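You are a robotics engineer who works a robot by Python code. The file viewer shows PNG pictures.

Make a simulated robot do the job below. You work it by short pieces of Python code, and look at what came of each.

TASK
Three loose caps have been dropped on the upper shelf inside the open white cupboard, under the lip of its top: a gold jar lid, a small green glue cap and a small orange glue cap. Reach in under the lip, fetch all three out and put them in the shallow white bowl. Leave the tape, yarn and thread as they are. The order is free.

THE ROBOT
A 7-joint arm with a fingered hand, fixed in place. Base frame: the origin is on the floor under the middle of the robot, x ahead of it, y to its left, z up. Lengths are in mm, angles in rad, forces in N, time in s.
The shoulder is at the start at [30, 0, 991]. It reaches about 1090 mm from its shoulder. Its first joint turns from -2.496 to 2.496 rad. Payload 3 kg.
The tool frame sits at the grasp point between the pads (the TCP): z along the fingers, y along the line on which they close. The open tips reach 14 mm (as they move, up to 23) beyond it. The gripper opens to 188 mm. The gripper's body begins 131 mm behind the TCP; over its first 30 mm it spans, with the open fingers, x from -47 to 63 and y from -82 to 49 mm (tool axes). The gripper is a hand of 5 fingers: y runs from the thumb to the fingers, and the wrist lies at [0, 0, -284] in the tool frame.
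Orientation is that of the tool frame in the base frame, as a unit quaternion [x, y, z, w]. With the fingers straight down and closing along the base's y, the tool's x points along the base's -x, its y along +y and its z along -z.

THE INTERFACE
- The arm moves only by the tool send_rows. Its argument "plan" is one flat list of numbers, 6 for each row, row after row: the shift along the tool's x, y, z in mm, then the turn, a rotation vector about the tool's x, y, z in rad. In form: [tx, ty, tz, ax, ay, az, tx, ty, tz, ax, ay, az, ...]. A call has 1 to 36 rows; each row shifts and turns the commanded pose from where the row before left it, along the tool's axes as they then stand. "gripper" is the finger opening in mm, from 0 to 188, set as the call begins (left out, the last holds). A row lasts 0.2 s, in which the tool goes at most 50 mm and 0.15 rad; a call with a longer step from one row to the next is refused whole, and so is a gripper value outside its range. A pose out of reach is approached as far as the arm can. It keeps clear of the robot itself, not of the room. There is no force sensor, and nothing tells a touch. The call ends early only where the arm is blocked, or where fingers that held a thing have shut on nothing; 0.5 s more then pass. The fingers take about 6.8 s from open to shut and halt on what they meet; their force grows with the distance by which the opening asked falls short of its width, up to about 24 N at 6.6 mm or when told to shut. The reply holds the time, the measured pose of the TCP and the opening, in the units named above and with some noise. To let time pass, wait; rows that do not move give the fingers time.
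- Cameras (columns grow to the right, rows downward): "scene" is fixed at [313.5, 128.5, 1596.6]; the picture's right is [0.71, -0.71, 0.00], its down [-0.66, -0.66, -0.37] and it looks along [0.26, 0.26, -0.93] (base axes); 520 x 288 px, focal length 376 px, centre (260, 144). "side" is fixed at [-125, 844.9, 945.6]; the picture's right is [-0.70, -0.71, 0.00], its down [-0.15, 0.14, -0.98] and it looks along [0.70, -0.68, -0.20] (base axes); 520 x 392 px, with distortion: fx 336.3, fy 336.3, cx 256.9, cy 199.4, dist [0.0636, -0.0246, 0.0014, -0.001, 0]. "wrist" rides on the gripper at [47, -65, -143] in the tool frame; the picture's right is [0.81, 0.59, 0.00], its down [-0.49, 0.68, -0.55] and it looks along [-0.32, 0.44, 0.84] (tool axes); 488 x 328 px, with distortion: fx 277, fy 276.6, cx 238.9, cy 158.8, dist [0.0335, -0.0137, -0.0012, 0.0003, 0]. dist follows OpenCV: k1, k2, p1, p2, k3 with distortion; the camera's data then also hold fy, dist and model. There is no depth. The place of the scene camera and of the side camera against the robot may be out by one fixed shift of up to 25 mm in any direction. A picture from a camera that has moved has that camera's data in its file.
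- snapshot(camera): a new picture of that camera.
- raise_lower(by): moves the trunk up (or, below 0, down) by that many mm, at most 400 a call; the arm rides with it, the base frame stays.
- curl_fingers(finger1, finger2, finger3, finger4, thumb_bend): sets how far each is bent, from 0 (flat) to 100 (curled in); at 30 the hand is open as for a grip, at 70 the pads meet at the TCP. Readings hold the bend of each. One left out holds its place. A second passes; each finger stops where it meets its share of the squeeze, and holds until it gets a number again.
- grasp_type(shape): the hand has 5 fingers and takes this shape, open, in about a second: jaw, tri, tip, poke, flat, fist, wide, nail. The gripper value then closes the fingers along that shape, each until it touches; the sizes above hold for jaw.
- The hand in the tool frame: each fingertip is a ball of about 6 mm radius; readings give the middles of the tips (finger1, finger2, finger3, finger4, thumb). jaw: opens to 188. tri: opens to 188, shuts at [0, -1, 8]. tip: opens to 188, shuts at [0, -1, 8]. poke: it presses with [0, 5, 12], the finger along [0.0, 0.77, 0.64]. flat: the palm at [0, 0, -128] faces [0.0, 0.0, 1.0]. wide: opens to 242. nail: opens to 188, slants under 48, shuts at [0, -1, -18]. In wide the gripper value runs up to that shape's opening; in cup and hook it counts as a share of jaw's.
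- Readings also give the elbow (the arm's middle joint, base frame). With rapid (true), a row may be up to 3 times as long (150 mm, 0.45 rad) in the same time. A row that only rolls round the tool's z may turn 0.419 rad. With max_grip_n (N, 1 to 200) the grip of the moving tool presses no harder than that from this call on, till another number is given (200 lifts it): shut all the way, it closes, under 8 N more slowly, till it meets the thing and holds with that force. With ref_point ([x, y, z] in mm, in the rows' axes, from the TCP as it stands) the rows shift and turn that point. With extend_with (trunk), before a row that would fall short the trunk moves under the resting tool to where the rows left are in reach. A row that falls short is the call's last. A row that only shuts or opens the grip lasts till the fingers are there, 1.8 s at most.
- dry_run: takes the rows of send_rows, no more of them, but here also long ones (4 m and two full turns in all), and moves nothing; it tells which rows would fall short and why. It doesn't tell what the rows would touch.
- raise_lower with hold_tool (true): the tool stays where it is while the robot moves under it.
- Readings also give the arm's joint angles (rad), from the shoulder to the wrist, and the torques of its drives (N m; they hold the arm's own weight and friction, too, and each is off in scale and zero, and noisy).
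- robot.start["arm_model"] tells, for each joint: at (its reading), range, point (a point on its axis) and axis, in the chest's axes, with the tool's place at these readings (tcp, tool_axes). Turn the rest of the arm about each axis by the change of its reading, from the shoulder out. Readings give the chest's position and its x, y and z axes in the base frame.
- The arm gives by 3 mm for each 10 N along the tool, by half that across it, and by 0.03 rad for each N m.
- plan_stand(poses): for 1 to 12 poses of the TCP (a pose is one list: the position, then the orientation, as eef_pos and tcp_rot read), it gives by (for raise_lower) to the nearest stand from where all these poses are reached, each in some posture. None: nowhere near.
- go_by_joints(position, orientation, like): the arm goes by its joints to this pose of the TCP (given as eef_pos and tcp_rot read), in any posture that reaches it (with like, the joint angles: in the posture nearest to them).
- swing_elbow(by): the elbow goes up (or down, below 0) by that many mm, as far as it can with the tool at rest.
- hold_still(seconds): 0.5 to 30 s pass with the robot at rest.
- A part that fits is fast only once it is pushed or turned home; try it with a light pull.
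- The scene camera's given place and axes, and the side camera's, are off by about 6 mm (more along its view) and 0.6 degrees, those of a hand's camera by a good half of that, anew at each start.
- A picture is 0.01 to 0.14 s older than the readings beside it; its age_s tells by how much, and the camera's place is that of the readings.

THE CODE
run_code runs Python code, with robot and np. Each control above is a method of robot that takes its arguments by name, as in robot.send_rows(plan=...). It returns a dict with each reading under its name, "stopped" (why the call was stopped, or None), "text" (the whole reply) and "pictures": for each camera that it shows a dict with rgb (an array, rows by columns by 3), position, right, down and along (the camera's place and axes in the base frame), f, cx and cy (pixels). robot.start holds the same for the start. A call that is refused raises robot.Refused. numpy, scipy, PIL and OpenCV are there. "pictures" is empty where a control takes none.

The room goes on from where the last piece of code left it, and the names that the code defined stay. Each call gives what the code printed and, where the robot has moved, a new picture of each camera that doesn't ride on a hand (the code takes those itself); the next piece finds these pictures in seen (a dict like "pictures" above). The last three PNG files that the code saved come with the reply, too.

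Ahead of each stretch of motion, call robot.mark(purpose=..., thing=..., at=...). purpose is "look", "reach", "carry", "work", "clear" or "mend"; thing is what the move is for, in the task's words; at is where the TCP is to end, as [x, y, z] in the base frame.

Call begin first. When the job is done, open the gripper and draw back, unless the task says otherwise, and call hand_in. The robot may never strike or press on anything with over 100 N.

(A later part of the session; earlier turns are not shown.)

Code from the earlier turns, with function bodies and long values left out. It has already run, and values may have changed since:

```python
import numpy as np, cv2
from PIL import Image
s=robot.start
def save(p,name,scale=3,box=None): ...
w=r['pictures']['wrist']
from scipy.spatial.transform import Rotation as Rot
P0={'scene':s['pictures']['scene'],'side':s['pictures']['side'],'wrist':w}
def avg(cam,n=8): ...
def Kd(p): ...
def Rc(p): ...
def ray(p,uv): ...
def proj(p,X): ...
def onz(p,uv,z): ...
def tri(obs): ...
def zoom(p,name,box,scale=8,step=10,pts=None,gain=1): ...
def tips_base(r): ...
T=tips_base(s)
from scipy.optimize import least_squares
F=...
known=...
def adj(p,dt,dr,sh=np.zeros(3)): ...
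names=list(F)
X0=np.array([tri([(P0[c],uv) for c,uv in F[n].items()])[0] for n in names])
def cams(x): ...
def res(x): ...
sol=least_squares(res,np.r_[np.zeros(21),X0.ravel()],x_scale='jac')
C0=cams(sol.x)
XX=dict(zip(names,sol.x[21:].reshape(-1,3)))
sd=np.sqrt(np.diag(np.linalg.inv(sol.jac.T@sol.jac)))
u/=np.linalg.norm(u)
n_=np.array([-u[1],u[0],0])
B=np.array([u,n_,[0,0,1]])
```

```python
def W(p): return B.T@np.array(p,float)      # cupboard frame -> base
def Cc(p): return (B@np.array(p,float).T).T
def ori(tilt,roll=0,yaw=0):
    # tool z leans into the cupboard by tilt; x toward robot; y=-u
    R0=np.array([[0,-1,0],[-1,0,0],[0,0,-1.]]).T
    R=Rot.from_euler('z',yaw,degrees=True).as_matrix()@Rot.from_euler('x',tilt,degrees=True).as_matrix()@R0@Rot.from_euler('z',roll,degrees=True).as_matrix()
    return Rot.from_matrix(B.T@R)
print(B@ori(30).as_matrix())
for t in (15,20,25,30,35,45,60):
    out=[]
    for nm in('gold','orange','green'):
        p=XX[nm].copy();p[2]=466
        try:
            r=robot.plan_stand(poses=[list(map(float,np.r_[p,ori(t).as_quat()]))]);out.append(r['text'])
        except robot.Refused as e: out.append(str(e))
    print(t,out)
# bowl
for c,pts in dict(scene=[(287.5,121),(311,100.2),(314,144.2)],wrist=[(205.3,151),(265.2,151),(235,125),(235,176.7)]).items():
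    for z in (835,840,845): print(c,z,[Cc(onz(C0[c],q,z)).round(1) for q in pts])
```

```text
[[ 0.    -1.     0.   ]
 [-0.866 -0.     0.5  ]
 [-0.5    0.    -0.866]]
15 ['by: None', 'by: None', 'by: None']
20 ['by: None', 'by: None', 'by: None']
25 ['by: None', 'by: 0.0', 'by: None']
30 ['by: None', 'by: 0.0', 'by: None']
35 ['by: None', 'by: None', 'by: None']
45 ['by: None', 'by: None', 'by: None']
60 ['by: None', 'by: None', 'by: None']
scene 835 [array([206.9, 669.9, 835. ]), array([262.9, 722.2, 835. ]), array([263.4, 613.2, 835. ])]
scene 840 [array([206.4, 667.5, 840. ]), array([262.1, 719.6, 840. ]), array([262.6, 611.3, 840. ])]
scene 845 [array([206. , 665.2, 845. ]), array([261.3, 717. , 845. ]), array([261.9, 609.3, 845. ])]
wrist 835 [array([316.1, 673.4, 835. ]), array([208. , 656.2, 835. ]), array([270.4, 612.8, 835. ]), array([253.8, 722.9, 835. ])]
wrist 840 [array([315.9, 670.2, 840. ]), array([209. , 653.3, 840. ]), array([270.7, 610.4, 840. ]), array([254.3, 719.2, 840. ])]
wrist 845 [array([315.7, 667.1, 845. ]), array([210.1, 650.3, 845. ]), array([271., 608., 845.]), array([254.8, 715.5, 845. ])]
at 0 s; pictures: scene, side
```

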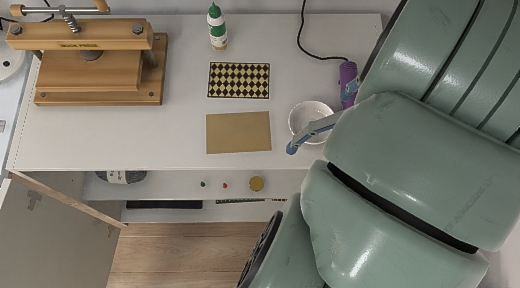

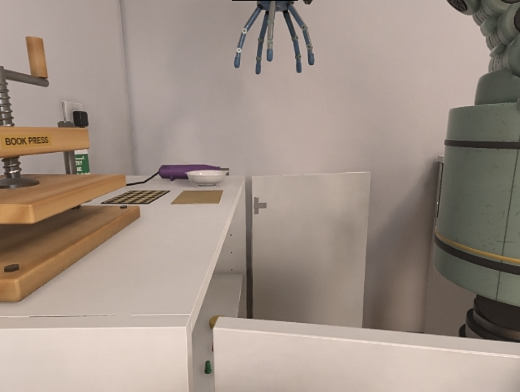

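```python
def rows_between(poses):
    rows=[]
    for (p0,R0),(p1,R1) in zip(poses[:-1],poses[1:]):
        rows+=list(R0.inv().apply(np.array(p1)-p0))+list((R0.inv()*R1).as_rotvec())
    return [float(x) for x in rows]
cur=(np.array(s['eef_pos']),Rot.from_quat(s['tcp_rot']))
for t in (20,30,45):
  for nm in ('gold','orange'):
    c=Cc(XX[nm])
    yaw=-np.degrees(np.arctan2(c[0]-21,c[1]-21))
    poses=[cur,(W([c[0],470,800]),ori(t*.6,0,yaw)),(W([c[0],500,600]),ori(t,0,yaw)),(W([c[0],c[1],466]),ori(t,0,yaw))]
    r=robot.dry_run(plan=rows_between(poses));print(t,nm,r['text'])
print(r.keys())
```

```text
20 gold would fall short: row 3 (row 3: joint 2 at its end (1 is at the shoulder); short by 12.0 mm and 0.0 rad; the last pose is in reach with the trunk moved by -50.0 mm; with extend_with the robot looks for a place from which the rows are in reach)
fingertips at the last pose, as now bent (base frame): [[484.0, 275.0, 425.0], [448.0, 386.0, 438.0], [539.0, 450.0, 478.0], [630.0, 377.0, 491.0], [596.0, 269.0, 458.0]]
20 orange would fall short: row 3 (row 3: joint 2 at its end (1 is at the shoulder); short by 5.0 mm and 0.0 rad; the last pose is in reach with the trunk moved by -50.0 mm; with extend_with the robot looks for a place from which the rows are in reach)
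fingertips at the last pose, as now bent (base frame): [[424.0, 336.0, 425.0], [370.0, 440.0, 437.0], [449.0, 517.0, 478.0], [552.0, 460.0, 490.0], [536.0, 348.0, 458.0]]
30 gold would fall short: row 3 (row 3: joint 2 at its end (1 is at the shoulder); short by 6.0 mm and 0.0 rad; the last pose is in reach with the trunk moved by -50.0 mm; with extend_with the robot looks for a place from which the rows are in reach)
fingertips at the last pose, as now bent (base frame): [[490.0, 280.0, 411.0], [452.0, 390.0, 429.0], [536.0, 448.0, 488.0], [625.0, 374.0, 506.0], [597.0, 270.0, 459.0]]
30 orange every row is in reach
fingertips at the last pose, as now bent (base frame): [[429.0, 342.0, 411.0], [374.0, 444.0, 429.0], [447.0, 515.0, 488.0], [547.0, 456.0, 506.0], [537.0, 349.0, 459.0]]
45 gold would fall short: row 3 (row 3: joint 2 at its end (1 is at the shoulder); short by 34.0 mm and 0.0 rad; the last pose is in reach with the trunk moved by -50.0 mm; with extend_with the robot looks for a place from which the rows are in reach)
fingertips at the last pose, as now bent (base frame): [[504.0, 289.0, 393.0], [461.0, 396.0, 418.0], [530.0, 444.0, 502.0], [614.0, 366.0, 527.0], [599.0, 271.0, 460.0]]
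45 orange would fall short: row 3 (row 3: joint 2 at its end (1 is at the shoulder); short by 30.0 mm and 0.0 rad; the last pose is in reach with the trunk moved by -50.0 mm; with extend_with the robot looks for a place from which the rows are in reach)
fingertips at the last pose, as now bent (base frame): [[442.0, 353.0, 392.0], [382.0, 451.0, 418.0], [442.0, 509.0, 501.0], [538.0, 447.0, 527.0], [538.0, 350.0, 460.0]]
dict_keys(['stopped', 'text', 'would fall short', 'fingertips at the last pose, as now bent (base frame)', 'pictures'])
at 0 s; pictures: scene, side
```

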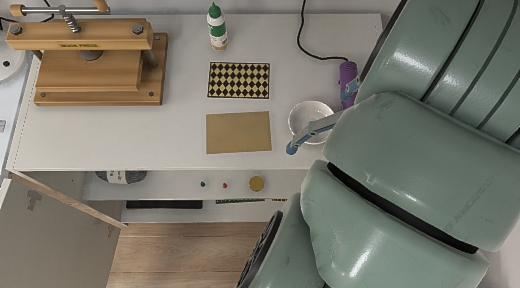

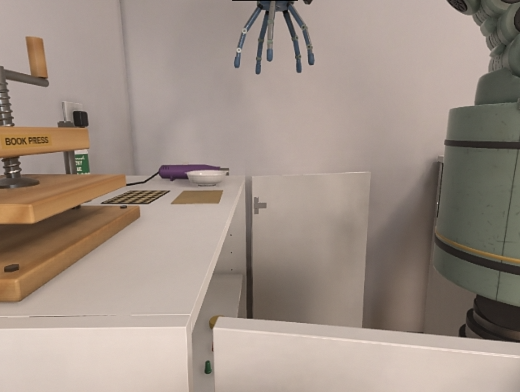

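```python
am=s['arm_model']
def rot(ax,a): return Rot.from_rotvec(np.array(ax,float)*a).as_matrix()
def fk(q,chest=np.array([0,0,1076.6]),Ls=None):
    Ls=Ls if Ls is not None else LS
    R=rot([0,0,-1],q[0]);p=np.array([30,0,0.]);pts=[];axs=[]
    seq=[([0,1,0],1)]*3+[([1,0,0],2)]*2+[([0,1,0],3)]*4+[([0,0,1],4)]+[([0,1,0],5)]*3+[([0,0,1],6)]
    for (ax,j),L in zip(seq,Ls):
        pts.append(p.copy());axs.append(R@np.array(ax,float));R=R@rot(ax,q[j]);p=p+R[:,2]*L
    pts.append(p)
    return np.array(pts)+chest,R,axs
LS=[60.6]*9+[57.5,60,60,60,223.9]
pts,R,axs=fk(am['at'],np.zeros(3))
for i,j in zip((2,4,8,9,12,13),range(1,7)):print(pts[i],am['point'][j],axs[i],np.array(am['axis'][j])/np.linalg.norm(am['axis'][j]))
print(pts[-1],am['tcp']);Roff=R.T@np.array(am['tool_axes']).T;print(Roff)
pts,R,axs=fk(am['at'])
im=cv2.resize(P0['scene']['rgb'],None,fx=2,fy=2);im=cv2.copyMakeBorder(im,200,200,0,400,0)
for p in pts[3:]:
    d=(p-C0['scene']['position'])@C0['scene']['along'];uv=proj(C0['scene'],p)[0]
    cv2.circle(im,(int(uv[0]*2),int(uv[1]*2+200)),int(2*50*376/d),(255,0,0),1);cv2.circle(im,(int(uv[0]*2),int(uv[1]*2+200)),3,(255,0,0),-1)
Image.fromarray(im).save('a.png')
# distance of silhouette rays to the centre line
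def segd(o,v,a,b):
    t=np.linspace(0,1,30)[:,None];X=a+(b-a)*t;return np.linalg.norm(np.cross(X-o,v),axis=1).min()
for uv in [(400,0),(380,38),(360,85),(354,104),(322,152),(300,195),(320,282),(237,285),(275,212)]:
    o,v=ray(C0['scene'],uv);d=[segd(o,v,a,b) for a,b in zip(pts[:-1],pts[1:])];print(uv,np.round(d))
```

```text
[ 73.36   20.784 110.009] [73.4, 20.8, 110.0] [-0.432  0.902  0.   ] [-0.432  0.902  0.   ]
[155.976  53.722 192.125] [156.0, 53.7, 192.2] [ 0.612  0.294 -0.734] [ 0.613  0.294 -0.734]
[346.417  92.318 336.076] [346.5, 92.3, 336.1] [-0.293  0.947  0.134] [-0.293  0.947  0.134]
[398.615 104.479 364.356] [398.7, 104.5, 364.4] [0.861 0.201 0.467] [0.861 0.201 0.467]
[542.408 137.989 332.834] [542.4, 138.0, 331.8] [-0.227  0.974  0.   ] [-0.227  0.974  0.   ]
[542.416 137.996 272.834] [542.4, 138.0, 271.8] [ 0.  0. -1.] [ 0.  0. -1.]
[542.445 138.022  48.934] [542.4, 138.0, 47.9]
[[-0. -1.  0.]
 [ 1. -0.  0.]
 [-0.  0.  1.]]
(400, 0) [548. 489. 428. 368. 308. 249. 190. 134.  81.  45.  44.  49.  49.  60.]
(380, 38) [535. 477. 417. 356. 296. 237. 178. 120.  68.  42.  42.  60.  50.  50.]
(360, 85) [510. 456. 396. 336. 277. 218. 158. 101.  51.  40.  47.  79.  61.  48.]
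(354, 104) [498. 445. 386. 327. 268. 209. 150.  93.  45.  38.  51.  87.  71.  45.]
(322, 152) [456. 407. 351. 294. 238. 181. 124.  70.  40.  40.  72. 117. 115.  58.]
(300, 195) [411. 367. 314. 261. 208. 154. 100.  52.  39.  46.  90. 141. 151. 102.]
(320, 282) [340. 304. 257. 209. 160. 110.  57.  10.  10.  55. 108. 165. 192. 173.]
(237, 285) [297. 265. 221. 177. 135.  92.  55.  44.  48.  84. 130. 187. 226. 227.]
(275, 212) [386. 345. 293. 242. 191. 140.  90.  50.  45.  59. 103. 155. 175. 143.]
at 0 s; pictures: a.png
```

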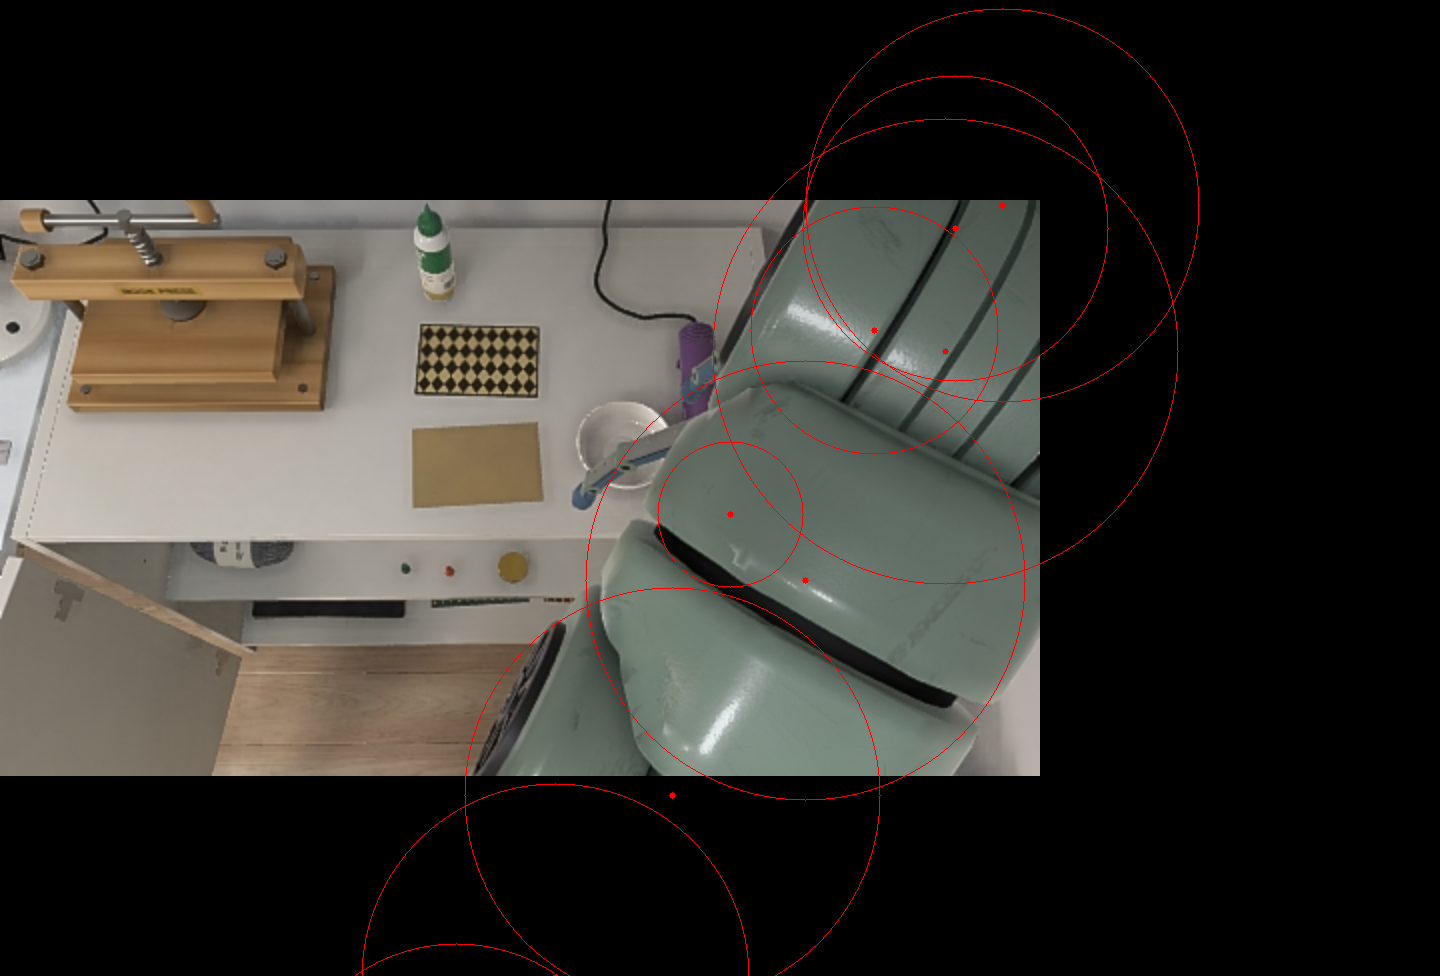

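```python
LS=[60.6]*9+[56.5,60.6,60.6,60,223.9]
lo,hi=np.array(am['range']).T
def ik(p,Rt,cz,q0,j3=0.):
    def f(q):
        pts,R,_=fk(q,np.array([0,0,cz]))
        return np.r_[pts[-1]-p,300*Rot.from_matrix((R@Roff).T@Rt.as_matrix()).as_rotvec(),3*(q[2]-j3),.3*(q-q0)]
    r=least_squares(f,np.clip(q0,lo+1e-3,hi-1e-3),bounds=(lo,hi))
    return r.x,np.linalg.norm(r.fun[:6])
def lipclear(pts):
    X=np.concatenate([a+(b-a)*np.linspace(0,1,12)[:,None] for a,b in zip(pts[:-1],pts[1:])]);c=Cc(X)
    return np.hypot(np.maximum(573-c[:,1],0),np.maximum(np.maximum(c[:,2]-802,783-c[:,2]),0)).min()
for cz in (1030,1000,980):
  for t in (15,20,25,30,40):
    for nm in ('gold','green'):
        c=Cc(XX[nm]);yaw=-np.degrees(np.arctan2(c[0]-21,c[1]-21))
        q,e=ik(W([c[0],c[1],466]),ori(t,0,yaw),cz,np.array([-.7,.6,0,.2,0,.1,-1.5]))
        print(cz,t,nm,q,round(e,1),round(lipclear(fk(q,np.array([0,0,cz]))[0])))
for cz in (1030,980):
  for t in (0,20):
    q,e=ik(W([262,665,830]),ori(t,0,-20),cz,np.array([-.7,.4,0,.2,0,.1,-1.5]));print(q,e)
```

```text
1030 15 gold [-0.607  0.626  0.     0.149  0.     0.135 -1.571] 0.0 34
1030 15 green [-0.878  0.62  -0.004  0.162 -0.007  0.124 -1.563] 0.0 33
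1030 20 gold [-0.605  0.609 -0.001  0.2   -0.004  0.055 -1.567] 0.0 59
1030 20 green [-0.877  0.604 -0.004  0.211 -0.019  0.045 -1.551] 0.0 58
1030 25 gold [-0.611  0.602  0.003  0.238 -0.029 -0.018 -1.542] 0.0 83
1030 25 green [-0.885  0.598  0.001  0.248 -0.008 -0.027 -1.563] 0.0 83
1030 30 gold [-0.611  0.601  0.003  0.268 -0.006 -0.086 -1.565] 0.0 108
1030 30 green [-0.882  0.598 -0.001  0.277  0.003 -0.094 -1.573] 0.0 108
1030 40 gold [-0.61   0.618  0.002  0.303 -0.002 -0.208 -1.569] 0.0 158
1030 40 green [-0.881  0.616 -0.002  0.311  0.003 -0.216 -1.573] 0.0 159
1000 15 gold [-0.607  0.587  0.     0.187  0.     0.123 -1.571] 0.0 34
1000 15 green [-0.878  0.581 -0.004  0.199 -0.005  0.113 -1.564] 0.0 33
1000 20 gold [-0.605  0.572 -0.001  0.235 -0.003  0.046 -1.567] 0.0 58
1000 20 green [-0.878  0.567 -0.004  0.245 -0.017  0.037 -1.552] 0.0 58
1000 25 gold [-0.611  0.565  0.003  0.272 -0.019 -0.026 -1.553] 0.0 83
1000 25 green [-0.884  0.561  0.     0.281 -0.    -0.035 -1.57 ] 0.0 83
1000 30 gold [-0.61   0.565  0.002  0.301 -0.004 -0.094 -1.568] 0.0 108
1000 30 green [-0.882  0.562 -0.001  0.31   0.003 -0.102 -1.573] 0.0 108
1000 40 gold [-0.609  0.58   0.002  0.339 -0.001 -0.218 -1.57 ] 0.0 158
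1000 40 green [-0.881  0.578 -0.002  0.347  0.002 -0.226 -1.572] 0.0 158
980 15 gold [-0.607  0.563  0.     0.209  0.     0.119 -1.571] 0.0 34
980 15 green [-0.879  0.557 -0.003  0.22  -0.004  0.109 -1.565] 0.0 33
980 20 gold [-0.605  0.548 -0.001  0.255 -0.002  0.043 -1.568] 0.0 58
980 20 green [-0.878  0.544 -0.004  0.265 -0.014  0.034 -1.554] 0.0 58
980 25 gold [-0.61   0.542  0.003  0.292 -0.013 -0.029 -1.56 ] 0.0 83
980 25 green [-0.883  0.538 -0.     0.301  0.002 -0.037 -1.572] 0.0 83
980 30 gold [-0.609  0.541  0.002  0.321 -0.003 -0.097 -1.569] 0.0 108
980 30 green [-0.881  0.538 -0.002  0.33   0.003 -0.105 -1.572] 0.0 108
980 40 gold [-0.608  0.557  0.001  0.361 -0.001 -0.223 -1.57 ] 0.0 158
980 40 green [-0.881  0.555 -0.002  0.368  0.002 -0.231 -1.571] 0.0 158
[-0.429  0.537 -0.    -0.099  0.     0.622 -1.58 ] 26.290141848457882
[-0.431  0.358  0.003  0.223  0.002  0.276 -1.585] 0.0001220053070255896
[-0.429  0.509  0.    -0.099  0.     0.645 -1.58 ] 31.92944866889335
[-0.432  0.337  0.004  0.206  0.001  0.32  -1.584] 0.0001233927645676818
at 0 s; pictures: none, as the robot has not moved
```

```python
robot.mark(purpose='reach',thing='gold jar lid',at=[535.,350.,470.])
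r=robot.grasp_type(shape='tip');print(r['text'])
r1=r
P1={c:avg(c,4) for c in('scene','side','wrist')}
r=robot.raise_lower(by=-65);print(r['text'])
r2=r
P2={c:avg(c,6) for c in('scene','side','wrist')}
def fixc(c,p):
    q=dict(C0[c]);q['rgb']=p['rgb'];return q
zoom(P2['side'],'a.png',(190,0,360,120),8,pts=proj(C0['side'],tips_base(r)))
save(P2['wrist'],'b.png',3)
```

```text
time: 0.9
eef_pos: [541.9, 138.4, 1124.1]
tcp_rot: [0.0, 1.0, 0.0, -0.001]
width: 187.7
shape: tip
bend: [0.0, 30.0, 30.0, 0.0, 29.0]
fingertips: [[136.7, -43.9, -18.1], [59.1, 80.9, 7.8], [-58.4, 81.5, 7.9], [-136.4, -44.3, -18.4], [-0.7, -99.5, 7.5]]
joint angles: [-0.447, 0.274, 0.099, 0.061, -0.152, 0.686, -1.342]
joint torques: [0.14, -13.92, -2.0, -3.18, -0.28, -0.08, 0.09]
elbow: [344.7, 90.9, 1410.4]
trunk travel left (down, up): [-99.0, 391.0]
chest position: [-0.9, -0.0, 1076.6]
chest axes: [[1.0, 0.0, 0.0], [0.0, 1.0, 0.0], [0.0, 0.0, 1.0]]
time: 2.3
eef_pos: [543.5, 139.0, 1058.1]
tcp_rot: [0.0, 1.0, 0.0, -0.001]
width: 187.6
shape: tip
bend: [0.0, 30.0, 30.0, 0.0, 30.0]
fingertips: [[137.9, -45.3, -19.7], [59.1, 80.9, 7.8], [-58.4, 81.5, 7.9], [-138.0, -45.2, -19.1], [-0.7, -99.5, 7.5]]
joint angles: [-0.45, 0.276, 0.101, 0.059, -0.155, 0.688, -1.344]
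joint torques: [-0.02, -14.71, -2.36, -4.09, -0.26, -0.03, 0.07]
elbow: [345.8, 92.9, 1346.4]
trunk travel left (down, up): [-34.0, 456.0]
chest position: [0.3, 0.1, 1009.9]
chest axes: [[1.0, 0.0, -0.0001], [0.0, 1.0, 0.0], [0.0001, 0.0, 1.0]]
at 2 s; pictures: scene, side, a.png, b.png
```

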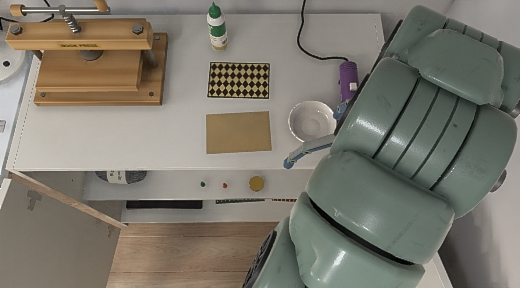

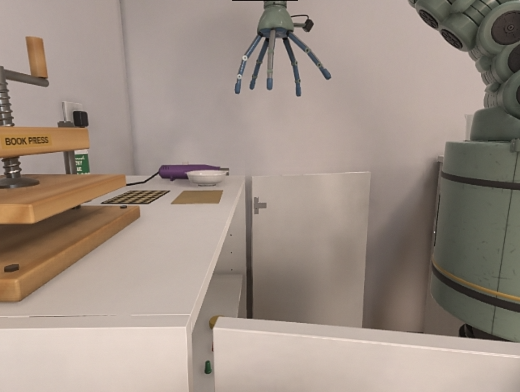

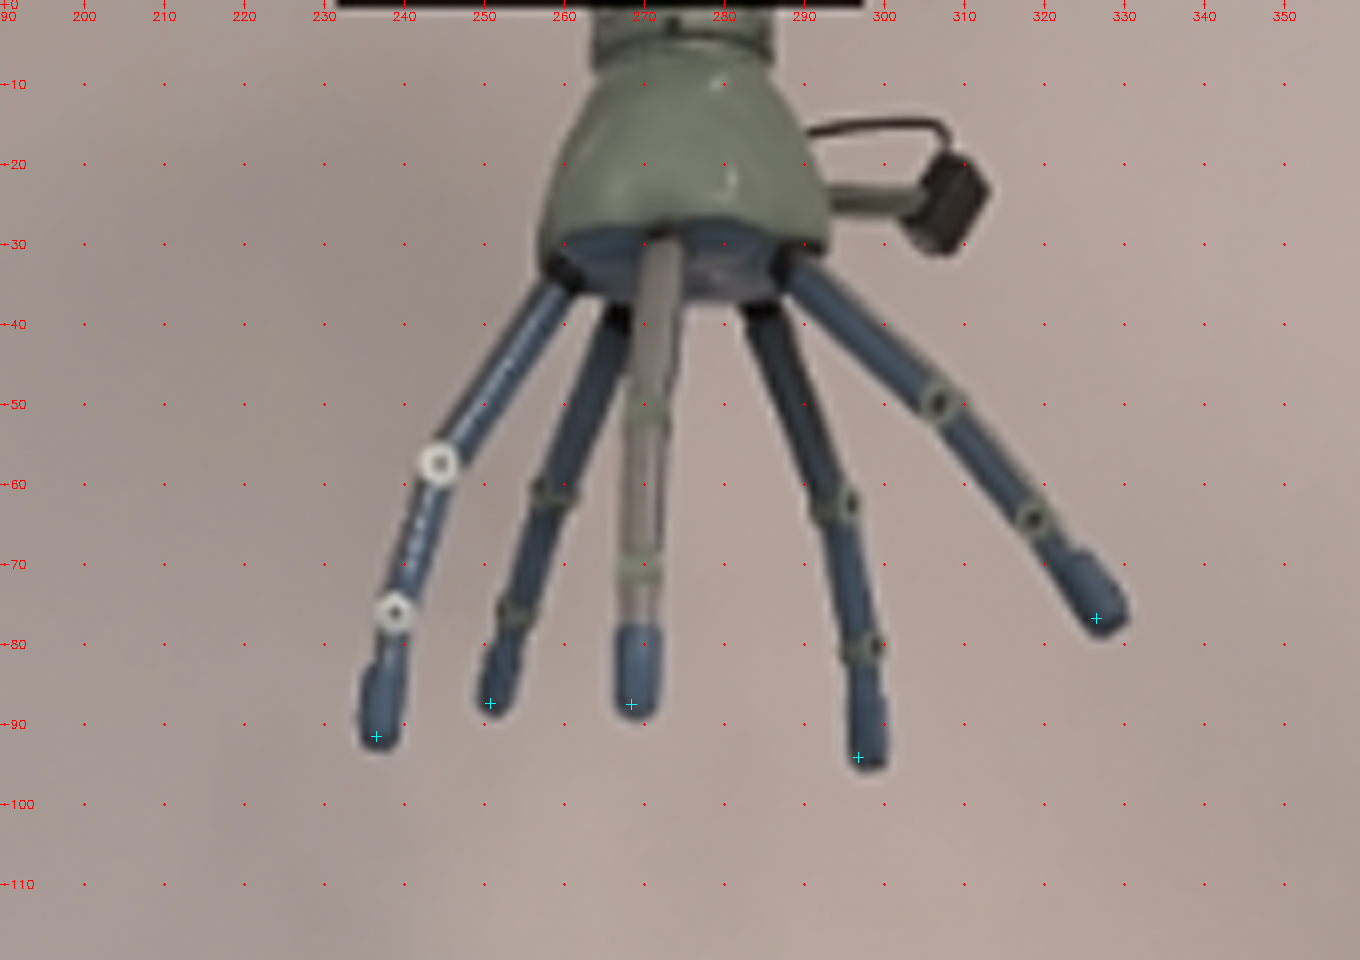

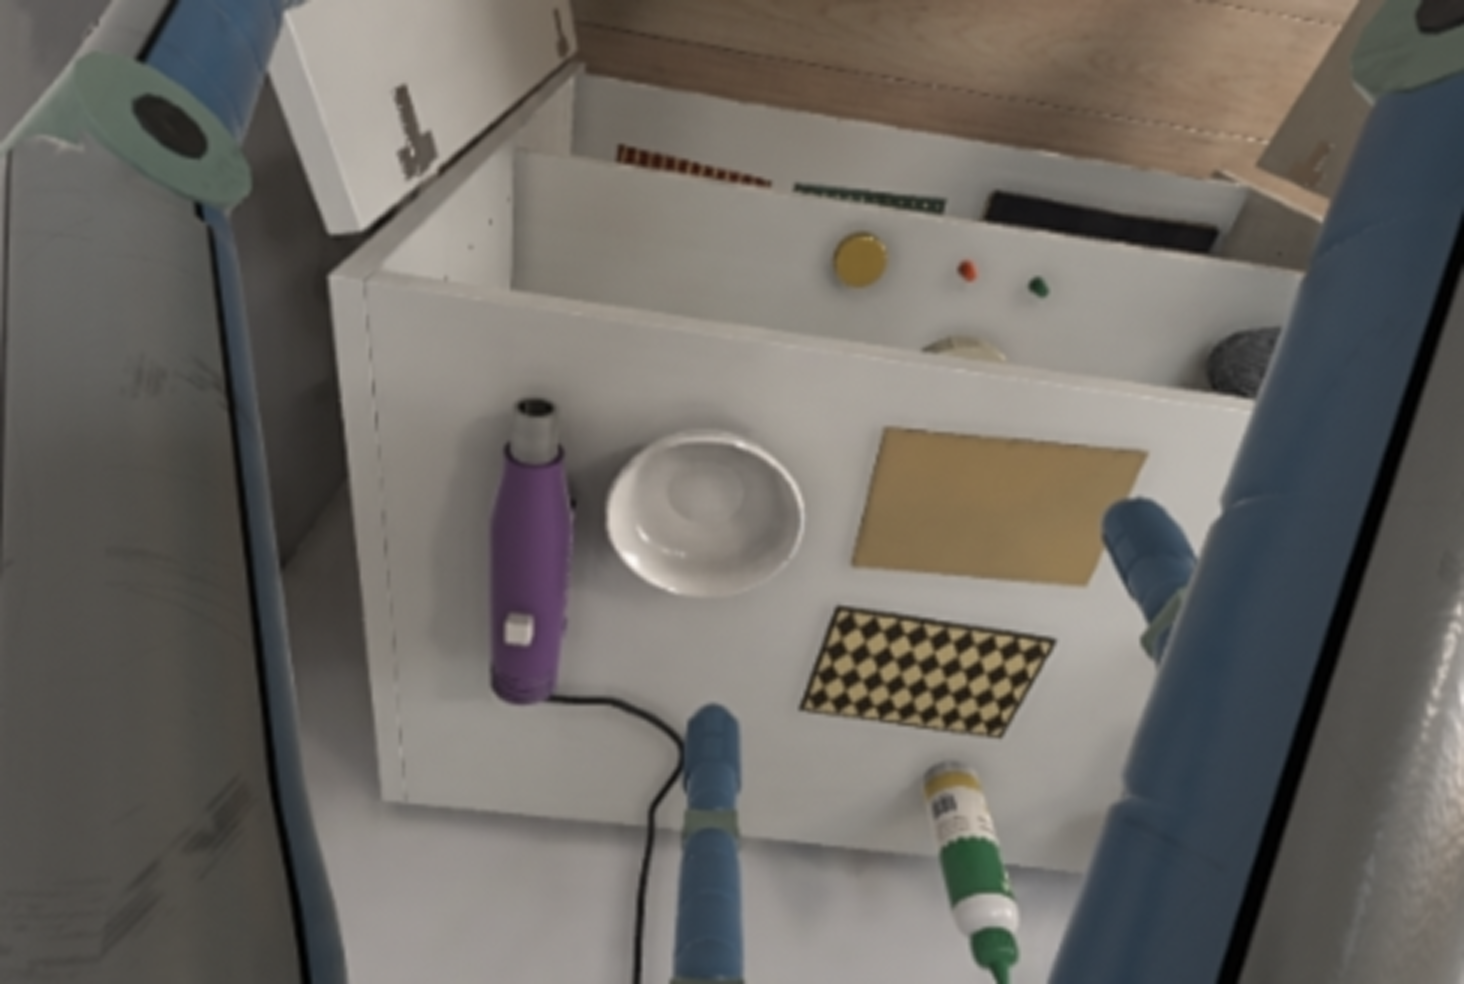

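```python
from scipy.interpolate import BSpline
from scipy.spatial.transform import Slerp
def pose(r): return np.array(r['eef_pos'],float),Rot.from_quat(r['tcp_rot'])
def path(r,via,R1,vmax=42,acc=12,rspan=(0,1),deg=2,vend=0):
    # via: control points in the cupboard frame (last one is the goal); smooth B-spline, trapezoid speed
    p0,R0=pose(r);cp=np.array([p0]+[W(v) for v in via]);k=min(deg,len(cp)-1)
    kn=np.r_[[0]*k,np.linspace(0,1,len(cp)-k+1),[1]*k];X=BSpline(kn,cp,k)(np.linspace(0,1,600))
    S=np.r_[0,np.cumsum(np.linalg.norm(np.diff(X,axis=0),axis=1))];L=S[-1]
    sg=np.linspace(0,L,2000);sm=(sg[1:]+sg[:-1])/2
    v=np.minimum(vmax,np.minimum(np.sqrt(2*acc*sm),np.sqrt(2*acc*.6*(L-sm))));tt=np.r_[0,np.cumsum(np.diff(sg)/v)]
    n=max(1,int(np.ceil(tt[-1])));ss=np.interp(np.linspace(0,tt[-1],n+1),tt,sg)
    Ps=np.array([np.interp(ss,S,X[:,i]) for i in range(3)]).T
    f=np.clip((ss/L-rspan[0])/(rspan[1]-rspan[0]),0,1);f=f*f*(3-2*f)*.5+f*.5
    Rs=Slerp([0,1],Rot.concatenate([R0,R1]))(f)
    return [(Ps[i],Rs[i]) for i in range(n+1)]
ANG=np.radians([-18,54,126,198,-90])
def handpts(rs=(145,50,50,145,50)):
    out=[]
    for a,rr in zip(ANG,rs):
        z=-19.5 if rr>140 else 17-9*((rr-53)/47)**2
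        for t in np.linspace(0,1,8):
            q=38+(rr-38)*t+(20 if rr<140 else 5)*np.sin(np.pi*t);out.append([q*np.cos(a),q*np.sin(a),-128+(z+128)*t])
    out+= [[56,-77,-150],[47,-65,-135],[50,-70,-170]]
    return np.array(out)
BOX={'top':([-430,573,783],[465,1000,803]),'shelf':([-412,583,434],[447,1000,452]),'gun':([325,620,800],[385,860,865])}
def bd(c,b): return np.linalg.norm(np.maximum(np.maximum(np.array(b[0])-c,c-np.array(b[1])),0),axis=1).min()
def check(poses,r,rs=(145,50,50,145,50),verbose=False):
    q=np.array(r['joint angles']);cz=r['chest position'][2];H=handpts(rs);m={}
    for p,R in poses:
        X=R.apply(H)+p;c=Cc(X);d={k:bd(c,b)-7 for k,b in BOX.items()}
        d['body']=np.hypot(X[:,0],X[:,1]).min()-170
        q,e=ik(p,R,cz,q,q[2]);d['armlip']=lipclear(fk(q,np.array([0,0,cz]))[0][:-1])-50;d['-ik']=-e
        if verbose:print(Cc(p).round(),q.round(2),{k:round(v) for k,v in d.items()})
        for k in d:m[k]=min(m.get(k,1e9),round(d[k],1))
    rw=np.array(rows_between(poses)).reshape(-1,6)
    print(len(rw),'rows; max',np.linalg.norm(rw[:,:3],axis=1).max().round(1),np.linalg.norm(rw[:,3:],axis=1).max().round(3),m)
    print(robot.dry_run(plan=rows_between(poses))['text'].split('\n')[0])
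Rg=ori(25,18,-10)
pl=path(r,[(150,400,900),(95,395,660),(108,490,585)],Rg,rspan=(0,.7))
check(pl,r,(145,90,90,145,90),True)
```

```text
[ 287.  482. 1058.] [-0.27  0.27  0.    0.07 -0.01  0.68 -1.31] {'top': 237, 'shelf': 588, 'gun': 188, 'body': 246, 'armlip': 438, '-ik': -1}
[ 283.  480. 1053.] [-0.28  0.26  0.    0.09 -0.01  0.66 -1.31] {'top': 232, 'shelf': 583, 'gun': 186, 'body': 242, 'armlip': 434, '-ik': 0}
[ 271.  473. 1040.] [-0.29  0.23  0.    0.15 -0.    0.61 -1.3 ] {'top': 220, 'shelf': 571, 'gun': 181, 'body': 230, 'armlip': 423, '-ik': 0}
[ 253.  462. 1018.] [-0.3   0.19  0.    0.24  0.    0.53 -1.3 ] {'top': 201, 'shelf': 552, 'gun': 176, 'body': 212, 'armlip': 406, '-ik': 0}
[230. 449. 987.] [-0.33  0.14  0.    0.33  0.01  0.44 -1.31] {'top': 176, 'shelf': 526, 'gun': 174, 'body': 188, 'armlip': 383, '-ik': 0}
[206. 436. 955.] [-0.35  0.11  0.    0.41  0.02  0.35 -1.32] {'top': 152, 'shelf': 499, 'gun': 159, 'body': 166, 'armlip': 360, '-ik': 0}
[185. 424. 921.] [-0.38  0.08  0.    0.48  0.03  0.26 -1.34] {'top': 130, 'shelf': 472, 'gun': 149, 'body': 147, 'armlip': 339, '-ik': 0}
[164. 413. 886.] [-0.41  0.07  0.01  0.54  0.05  0.17 -1.38] {'top': 110, 'shelf': 443, 'gun': 145, 'body': 130, 'armlip': 319, '-ik': 0}
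[146. 405. 849.] [-0.44  0.07  0.01  0.6   0.08  0.07 -1.43] {'top': 95, 'shelf': 412, 'gun': 149, 'body': 117, 'armlip': 301, '-ik': 0}
[131. 399. 811.] [-0.46  0.09  0.03  0.65 -0.01 -0.03 -1.36] {'top': 87, 'shelf': 380, 'gun': 158, 'body': 109, 'armlip': 282, '-ik': 0}
[120. 397. 770.] [-0.49  0.14  0.    0.65 -0.17 -0.08 -1.19] {'top': 88, 'shelf': 346, 'gun': 166, 'body': 105, 'armlip': 251, '-ik': -17}
[112. 401. 729.] [-0.51  0.2   0.01  0.65 -0.09 -0.14 -1.27] {'top': 83, 'shelf': 308, 'gun': 170, 'body': 108, 'armlip': 223, '-ik': -24}
[107. 412. 689.] [-0.55  0.25  0.01  0.65 -0.04 -0.2  -1.29] {'top': 77, 'shelf': 267, 'gun': 171, 'body': 116, 'armlip': 205, '-ik': -14}
[104. 429. 654.] [-0.57  0.3   0.01  0.64 -0.02 -0.25 -1.29] {'top': 81, 'shelf': 227, 'gun': 174, 'body': 132, 'armlip': 194, '-ik': 0}
[104. 448. 627.] [-0.59  0.33  0.01  0.61 -0.01 -0.24 -1.28] {'top': 92, 'shelf': 196, 'gun': 177, 'body': 150, 'armlip': 170, '-ik': 0}
[105. 465. 608.] [-0.6   0.36  0.01  0.58 -0.01 -0.23 -1.28] {'top': 98, 'shelf': 173, 'gun': 181, 'body': 167, 'armlip': 152, '-ik': 0}
[106. 478. 595.] [-0.6   0.38  0.01  0.56 -0.01 -0.22 -1.27] {'top': 102, 'shelf': 156, 'gun': 184, 'body': 180, 'armlip': 138, '-ik': 0}
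[108. 487. 588.] [-0.6   0.39  0.01  0.54 -0.01 -0.21 -1.27] {'top': 104, 'shelf': 145, 'gun': 186, 'body': 189, 'armlip': 129, '-ik': 0}
[108. 490. 585.] [-0.6   0.39  0.01  0.54 -0.01 -0.2  -1.27] {'top': 105, 'shelf': 141, 'gun': 187, 'body': 192, 'armlip': 126, '-ik': 0}
18 rows; max 41.9 0.07 {'top': np.float64(76.7), 'shelf': np.float64(141.1), 'gun': np.float64(145.4), 'body': np.float64(105.2), 'armlip': np.float64(126.2), '-ik': np.float64(-23.8)}
would fall short: row 9, 10, 11 (row 9: joint 4 at its end (1 is at the shoulder); short by 6.0 mm and 0.017 rad; another posture of the arm reaches the last pose; with extend_with the robot looks for a place from which the rows are in reach)
at 2 s; pictures: scene, side
```

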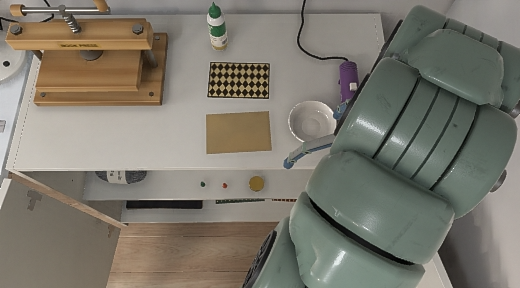

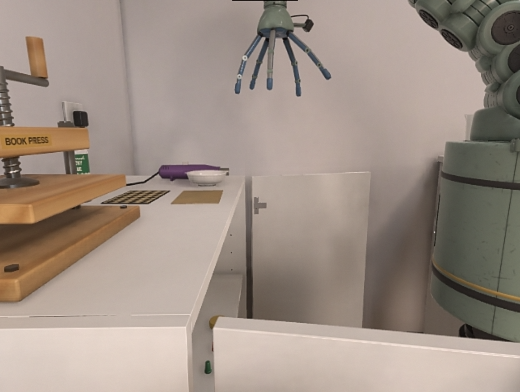

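```python
pl=path(r,[(190,435,880),(125,435,670),(114,515,565)],Rg,rspan=(0,.9))
check(pl,r,(145,90,90,145,90),True)
```

```text
[ 287.  482. 1058.] [-0.27  0.27  0.    0.07 -0.01  0.68 -1.31] {'top': 237, 'shelf': 588, 'gun': 188, 'body': 246, 'armlip': 438, '-ik': -1}
[ 284.  481. 1053.] [-0.27  0.26  0.    0.09 -0.01  0.66 -1.31] {'top': 231, 'shelf': 582, 'gun': 184, 'body': 244, 'armlip': 433, '-ik': 0}
[ 275.  477. 1037.] [-0.28  0.24  0.    0.14 -0.    0.61 -1.3 ] {'top': 217, 'shelf': 568, 'gun': 175, 'body': 236, 'armlip': 419, '-ik': 0}
[ 262.  470. 1012.] [-0.3   0.21  0.    0.21 -0.    0.54 -1.3 ] {'top': 193, 'shelf': 544, 'gun': 163, 'body': 223, 'armlip': 397, '-ik': 0}
[244. 462. 977.] [-0.32  0.17  0.    0.29  0.    0.46 -1.3 ] {'top': 162, 'shelf': 513, 'gun': 153, 'body': 207, 'armlip': 368, '-ik': 0}
[226. 455. 941.] [-0.34  0.15  0.    0.36  0.01  0.38 -1.31] {'top': 131, 'shelf': 480, 'gun': 134, 'body': 192, 'armlip': 338, '-ik': 0}
[209. 448. 905.] [-0.36  0.14  0.    0.43  0.02  0.3  -1.32] {'top': 101, 'shelf': 448, 'gun': 116, 'body': 178, 'armlip': 310, '-ik': 0}
[192. 442. 867.] [-0.38  0.13  0.    0.48  0.03  0.21 -1.34] {'top': 73, 'shelf': 415, 'gun': 104, 'body': 166, 'armlip': 283, '-ik': 0}
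[177. 438. 830.] [-0.41  0.14  0.01  0.53  0.05  0.13 -1.37] {'top': 52, 'shelf': 382, 'gun': 103, 'body': 157, 'armlip': 257, '-ik': 0}
[163. 435. 791.] [-0.43  0.16  0.01  0.56  0.08  0.05 -1.42] {'top': 46, 'shelf': 347, 'gun': 110, 'body': 150, 'armlip': 234, '-ik': 0}
[151. 436. 752.] [-0.46  0.19  0.03  0.59  0.02 -0.03 -1.38] {'top': 49, 'shelf': 311, 'gun': 115, 'body': 148, 'armlip': 212, '-ik': 0}
[140. 442. 713.] [-0.49  0.23  0.03  0.6  -0.01 -0.1  -1.36] {'top': 44, 'shelf': 274, 'gun': 121, 'body': 152, 'armlip': 190, '-ik': 0}
[131. 453. 674.] [-0.52  0.28  0.03  0.6  -0.02 -0.15 -1.36] {'top': 53, 'shelf': 235, 'gun': 132, 'body': 161, 'armlip': 169, '-ik': 0}
[125. 468. 640.] [-0.55  0.32  0.03  0.58 -0.02 -0.19 -1.35] {'top': 71, 'shelf': 198, 'gun': 147, 'body': 175, 'armlip': 149, '-ik': 0}
[120. 483. 612.] [-0.57  0.36  0.03  0.56 -0.02 -0.2  -1.34] {'top': 85, 'shelf': 167, 'gun': 161, 'body': 188, 'armlip': 133, '-ik': 0}
[117. 496. 592.] [-0.59  0.38  0.03  0.53 -0.02 -0.19 -1.32] {'top': 97, 'shelf': 142, 'gun': 175, 'body': 200, 'armlip': 120, '-ik': 0}
[115. 506. 577.] [-0.61  0.4   0.03  0.51 -0.01 -0.18 -1.31] {'top': 105, 'shelf': 125, 'gun': 186, 'body': 210, 'armlip': 110, '-ik': 0}
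[114. 513. 568.] [-0.61  0.41  0.03  0.5  -0.01 -0.18 -1.31] {'top': 109, 'shelf': 114, 'gun': 192, 'body': 216, 'armlip': 104, '-ik': 0}
[114. 515. 565.] [-0.62  0.42  0.03  0.5  -0.01 -0.18 -1.31] {'top': 110, 'shelf': 110, 'gun': 195, 'body': 218, 'armlip': 102, '-ik': 0}
18 rows; max 41.1 0.055 {'top': np.float64(44.3), 'shelf': np.float64(109.7), 'gun': np.float64(102.8), 'body': np.float64(148.0), 'armlip': np.float64(102.0), '-ik': np.float64(-0.9)}
every row is in reach
at 2 s; pictures: scene, side
```

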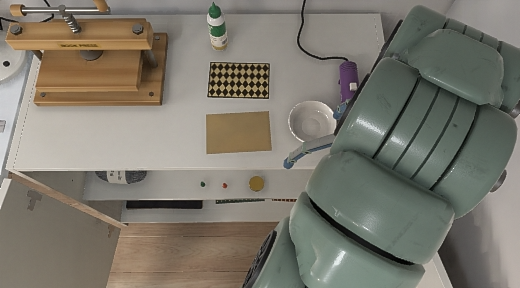

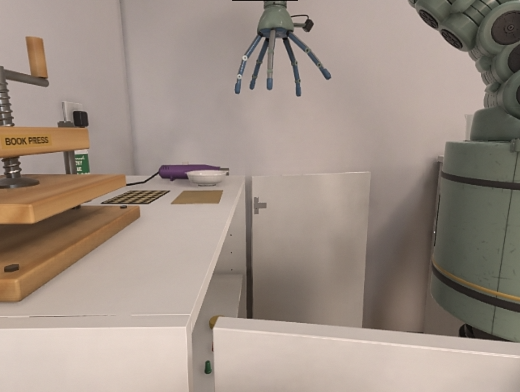

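```python
a=avg('side',4)['rgb'];b=P2['side']['rgb']
d=np.abs(a.astype(int)-b).max(2);print(d.mean(),d.max())
Image.fromarray(np.hstack([a,b,np.repeat(np.clip(d*6,0,255).astype(np.uint8)[...,None],3,2)])).save('a.png')
```

```text
0.7658457613814756 3
at 2 s; pictures: a.png
```

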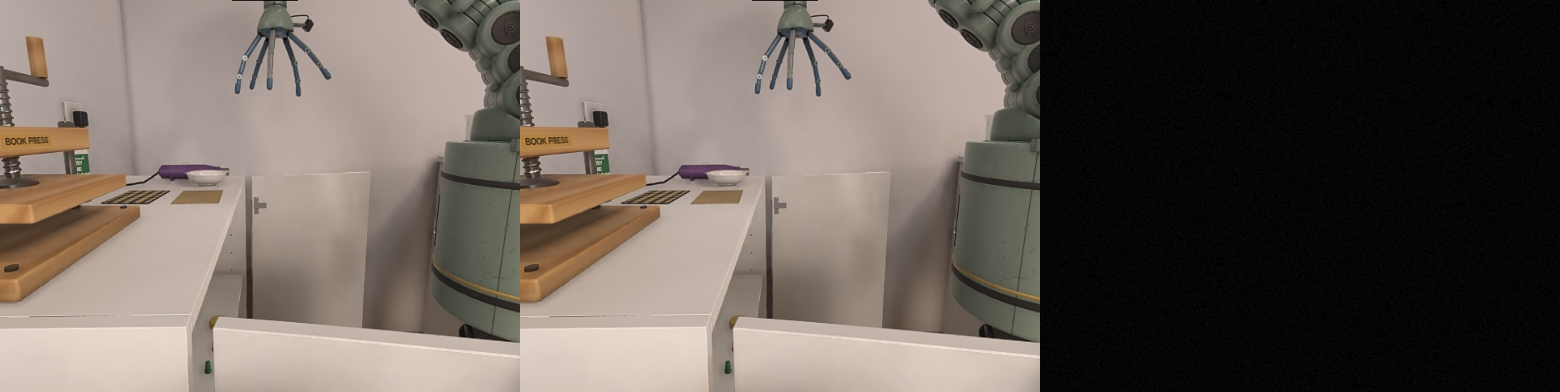

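```python
def go(pl,**kw):
    r=robot.send_rows(plan=rows_between(pl),**kw);print(r['text']);print('stopped',r['stopped'],'TCP',Cc(r['eef_pos']),'err',np.array(r['eef_pos'])-pl[-1][0],(Rot.from_quat(r['tcp_rot'])*pl[-1][1].inv()).magnitude());return r
r=go(pl,gripper=78);r3=r
P3={c:avg(c,6) for c in('scene','side','wrist')}
save(P3['wrist'],'a.png',3)
```

```text
time: 6.4
eef_pos: [443.3, 283.7, 565.5]
tcp_rot: [-0.143, 0.966, 0.097, 0.194]
width: 79.1
shape: tip
bend: [0.0, 53.0, 53.0, 0.0, 53.0]
fingertips: [[138.2, -44.8, -18.3], [27.3, 37.0, 5.9], [-27.5, 37.3, 7.2], [-138.6, -44.8, -17.9], [0.5, -44.1, 7.5]]
joint angles: [-0.538, 0.428, -0.094, 0.49, -0.003, -0.182, -1.133]
joint torques: [0.05, -12.44, -0.43, 0.33, -0.12, -0.53, 0.08]
elbow: [331.2, 219.8, 1058.6]
joints allow a turn about the tool's z of: [5.061, -2.618]
trunk travel left (down, up): [-34.0, 456.0]
chest position: [-0.5, 0.0, 1020.2]
chest axes: [[1.0, 0.0, 0.0], [0.0, 1.0, 0.0], [0.0, 0.0, 1.0]]
stopped None TCP [113.603 513.902 565.5  ] err [-1.057 -0.497  0.5  ] 0.004209719137511923
at 6 s; pictures: scene, side, a.png
```

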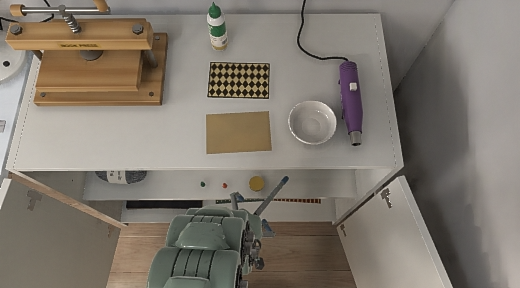

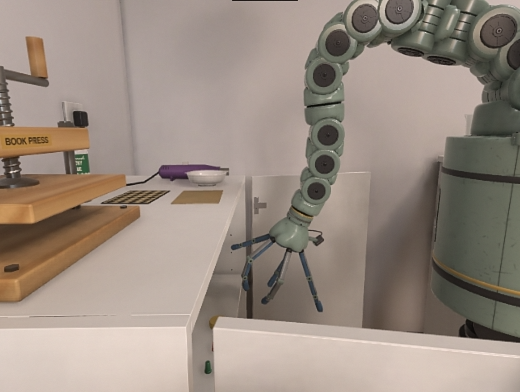

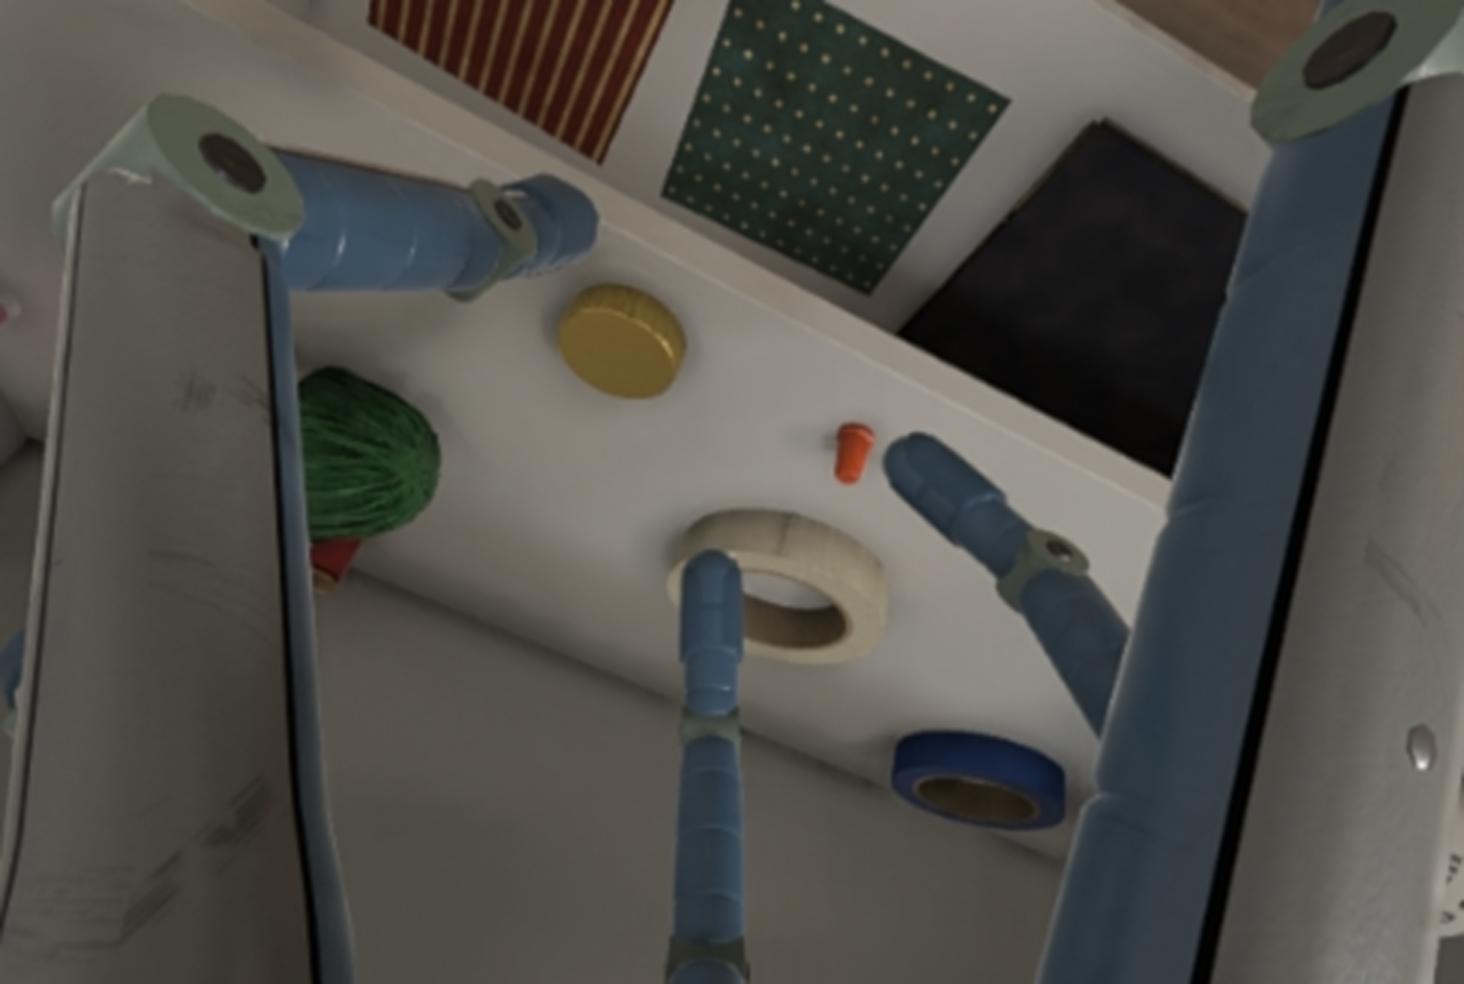

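```python
wc=sol.x[15:21].copy()
def wadj(p): return adj(p,wc[:3],wc[3:])
w3=wadj(P3['wrist'])
def circ(c,rad,z,n=24):
    a=np.linspace(0,2*np.pi,n,endpoint=False);return np.array([W([c[0]+rad*np.cos(t),c[1]+rad*np.sin(t),z]) for t in a])
g=Cc(XX['gold']);o=Cc(XX['orange'])
pts=np.r_[proj(w3,circ(g,23.5,465)),proj(w3,tips_base(r)),proj(w3,[W([o[0],o[1],452]),W([o[0],o[1],474])])]
zoom(w3,'a.png',(165,50,325,190),9,pts=pts,gain=1.6)
zoom(w3,'b.png',(0,80,170,240),8,gain=2)
zoom(P3['side'],'c.png',(210,140,350,330),7,pts=proj(C0['side'],tips_base(r)))
for z in (475,480,485,490): print(z,Cc(onz(w3,(116,151),z)))
for uv in [(220,72),(300,114),(388,161),(130,30)]: print(Cc(onz(w3,uv,452)))
```

```text
475 [226.815 769.904 475.   ]
480 [224.524 760.007 480.   ]
485 [222.233 750.109 485.   ]
490 [219.942 740.212 490.   ]
[140.194 571.314 452.   ]
[ 48.306 571.145 452.   ]
[-67.383 572.721 452.   ]
[230.391 577.576 452.   ]
at 6 s; pictures: a.png, b.png, c.png
```

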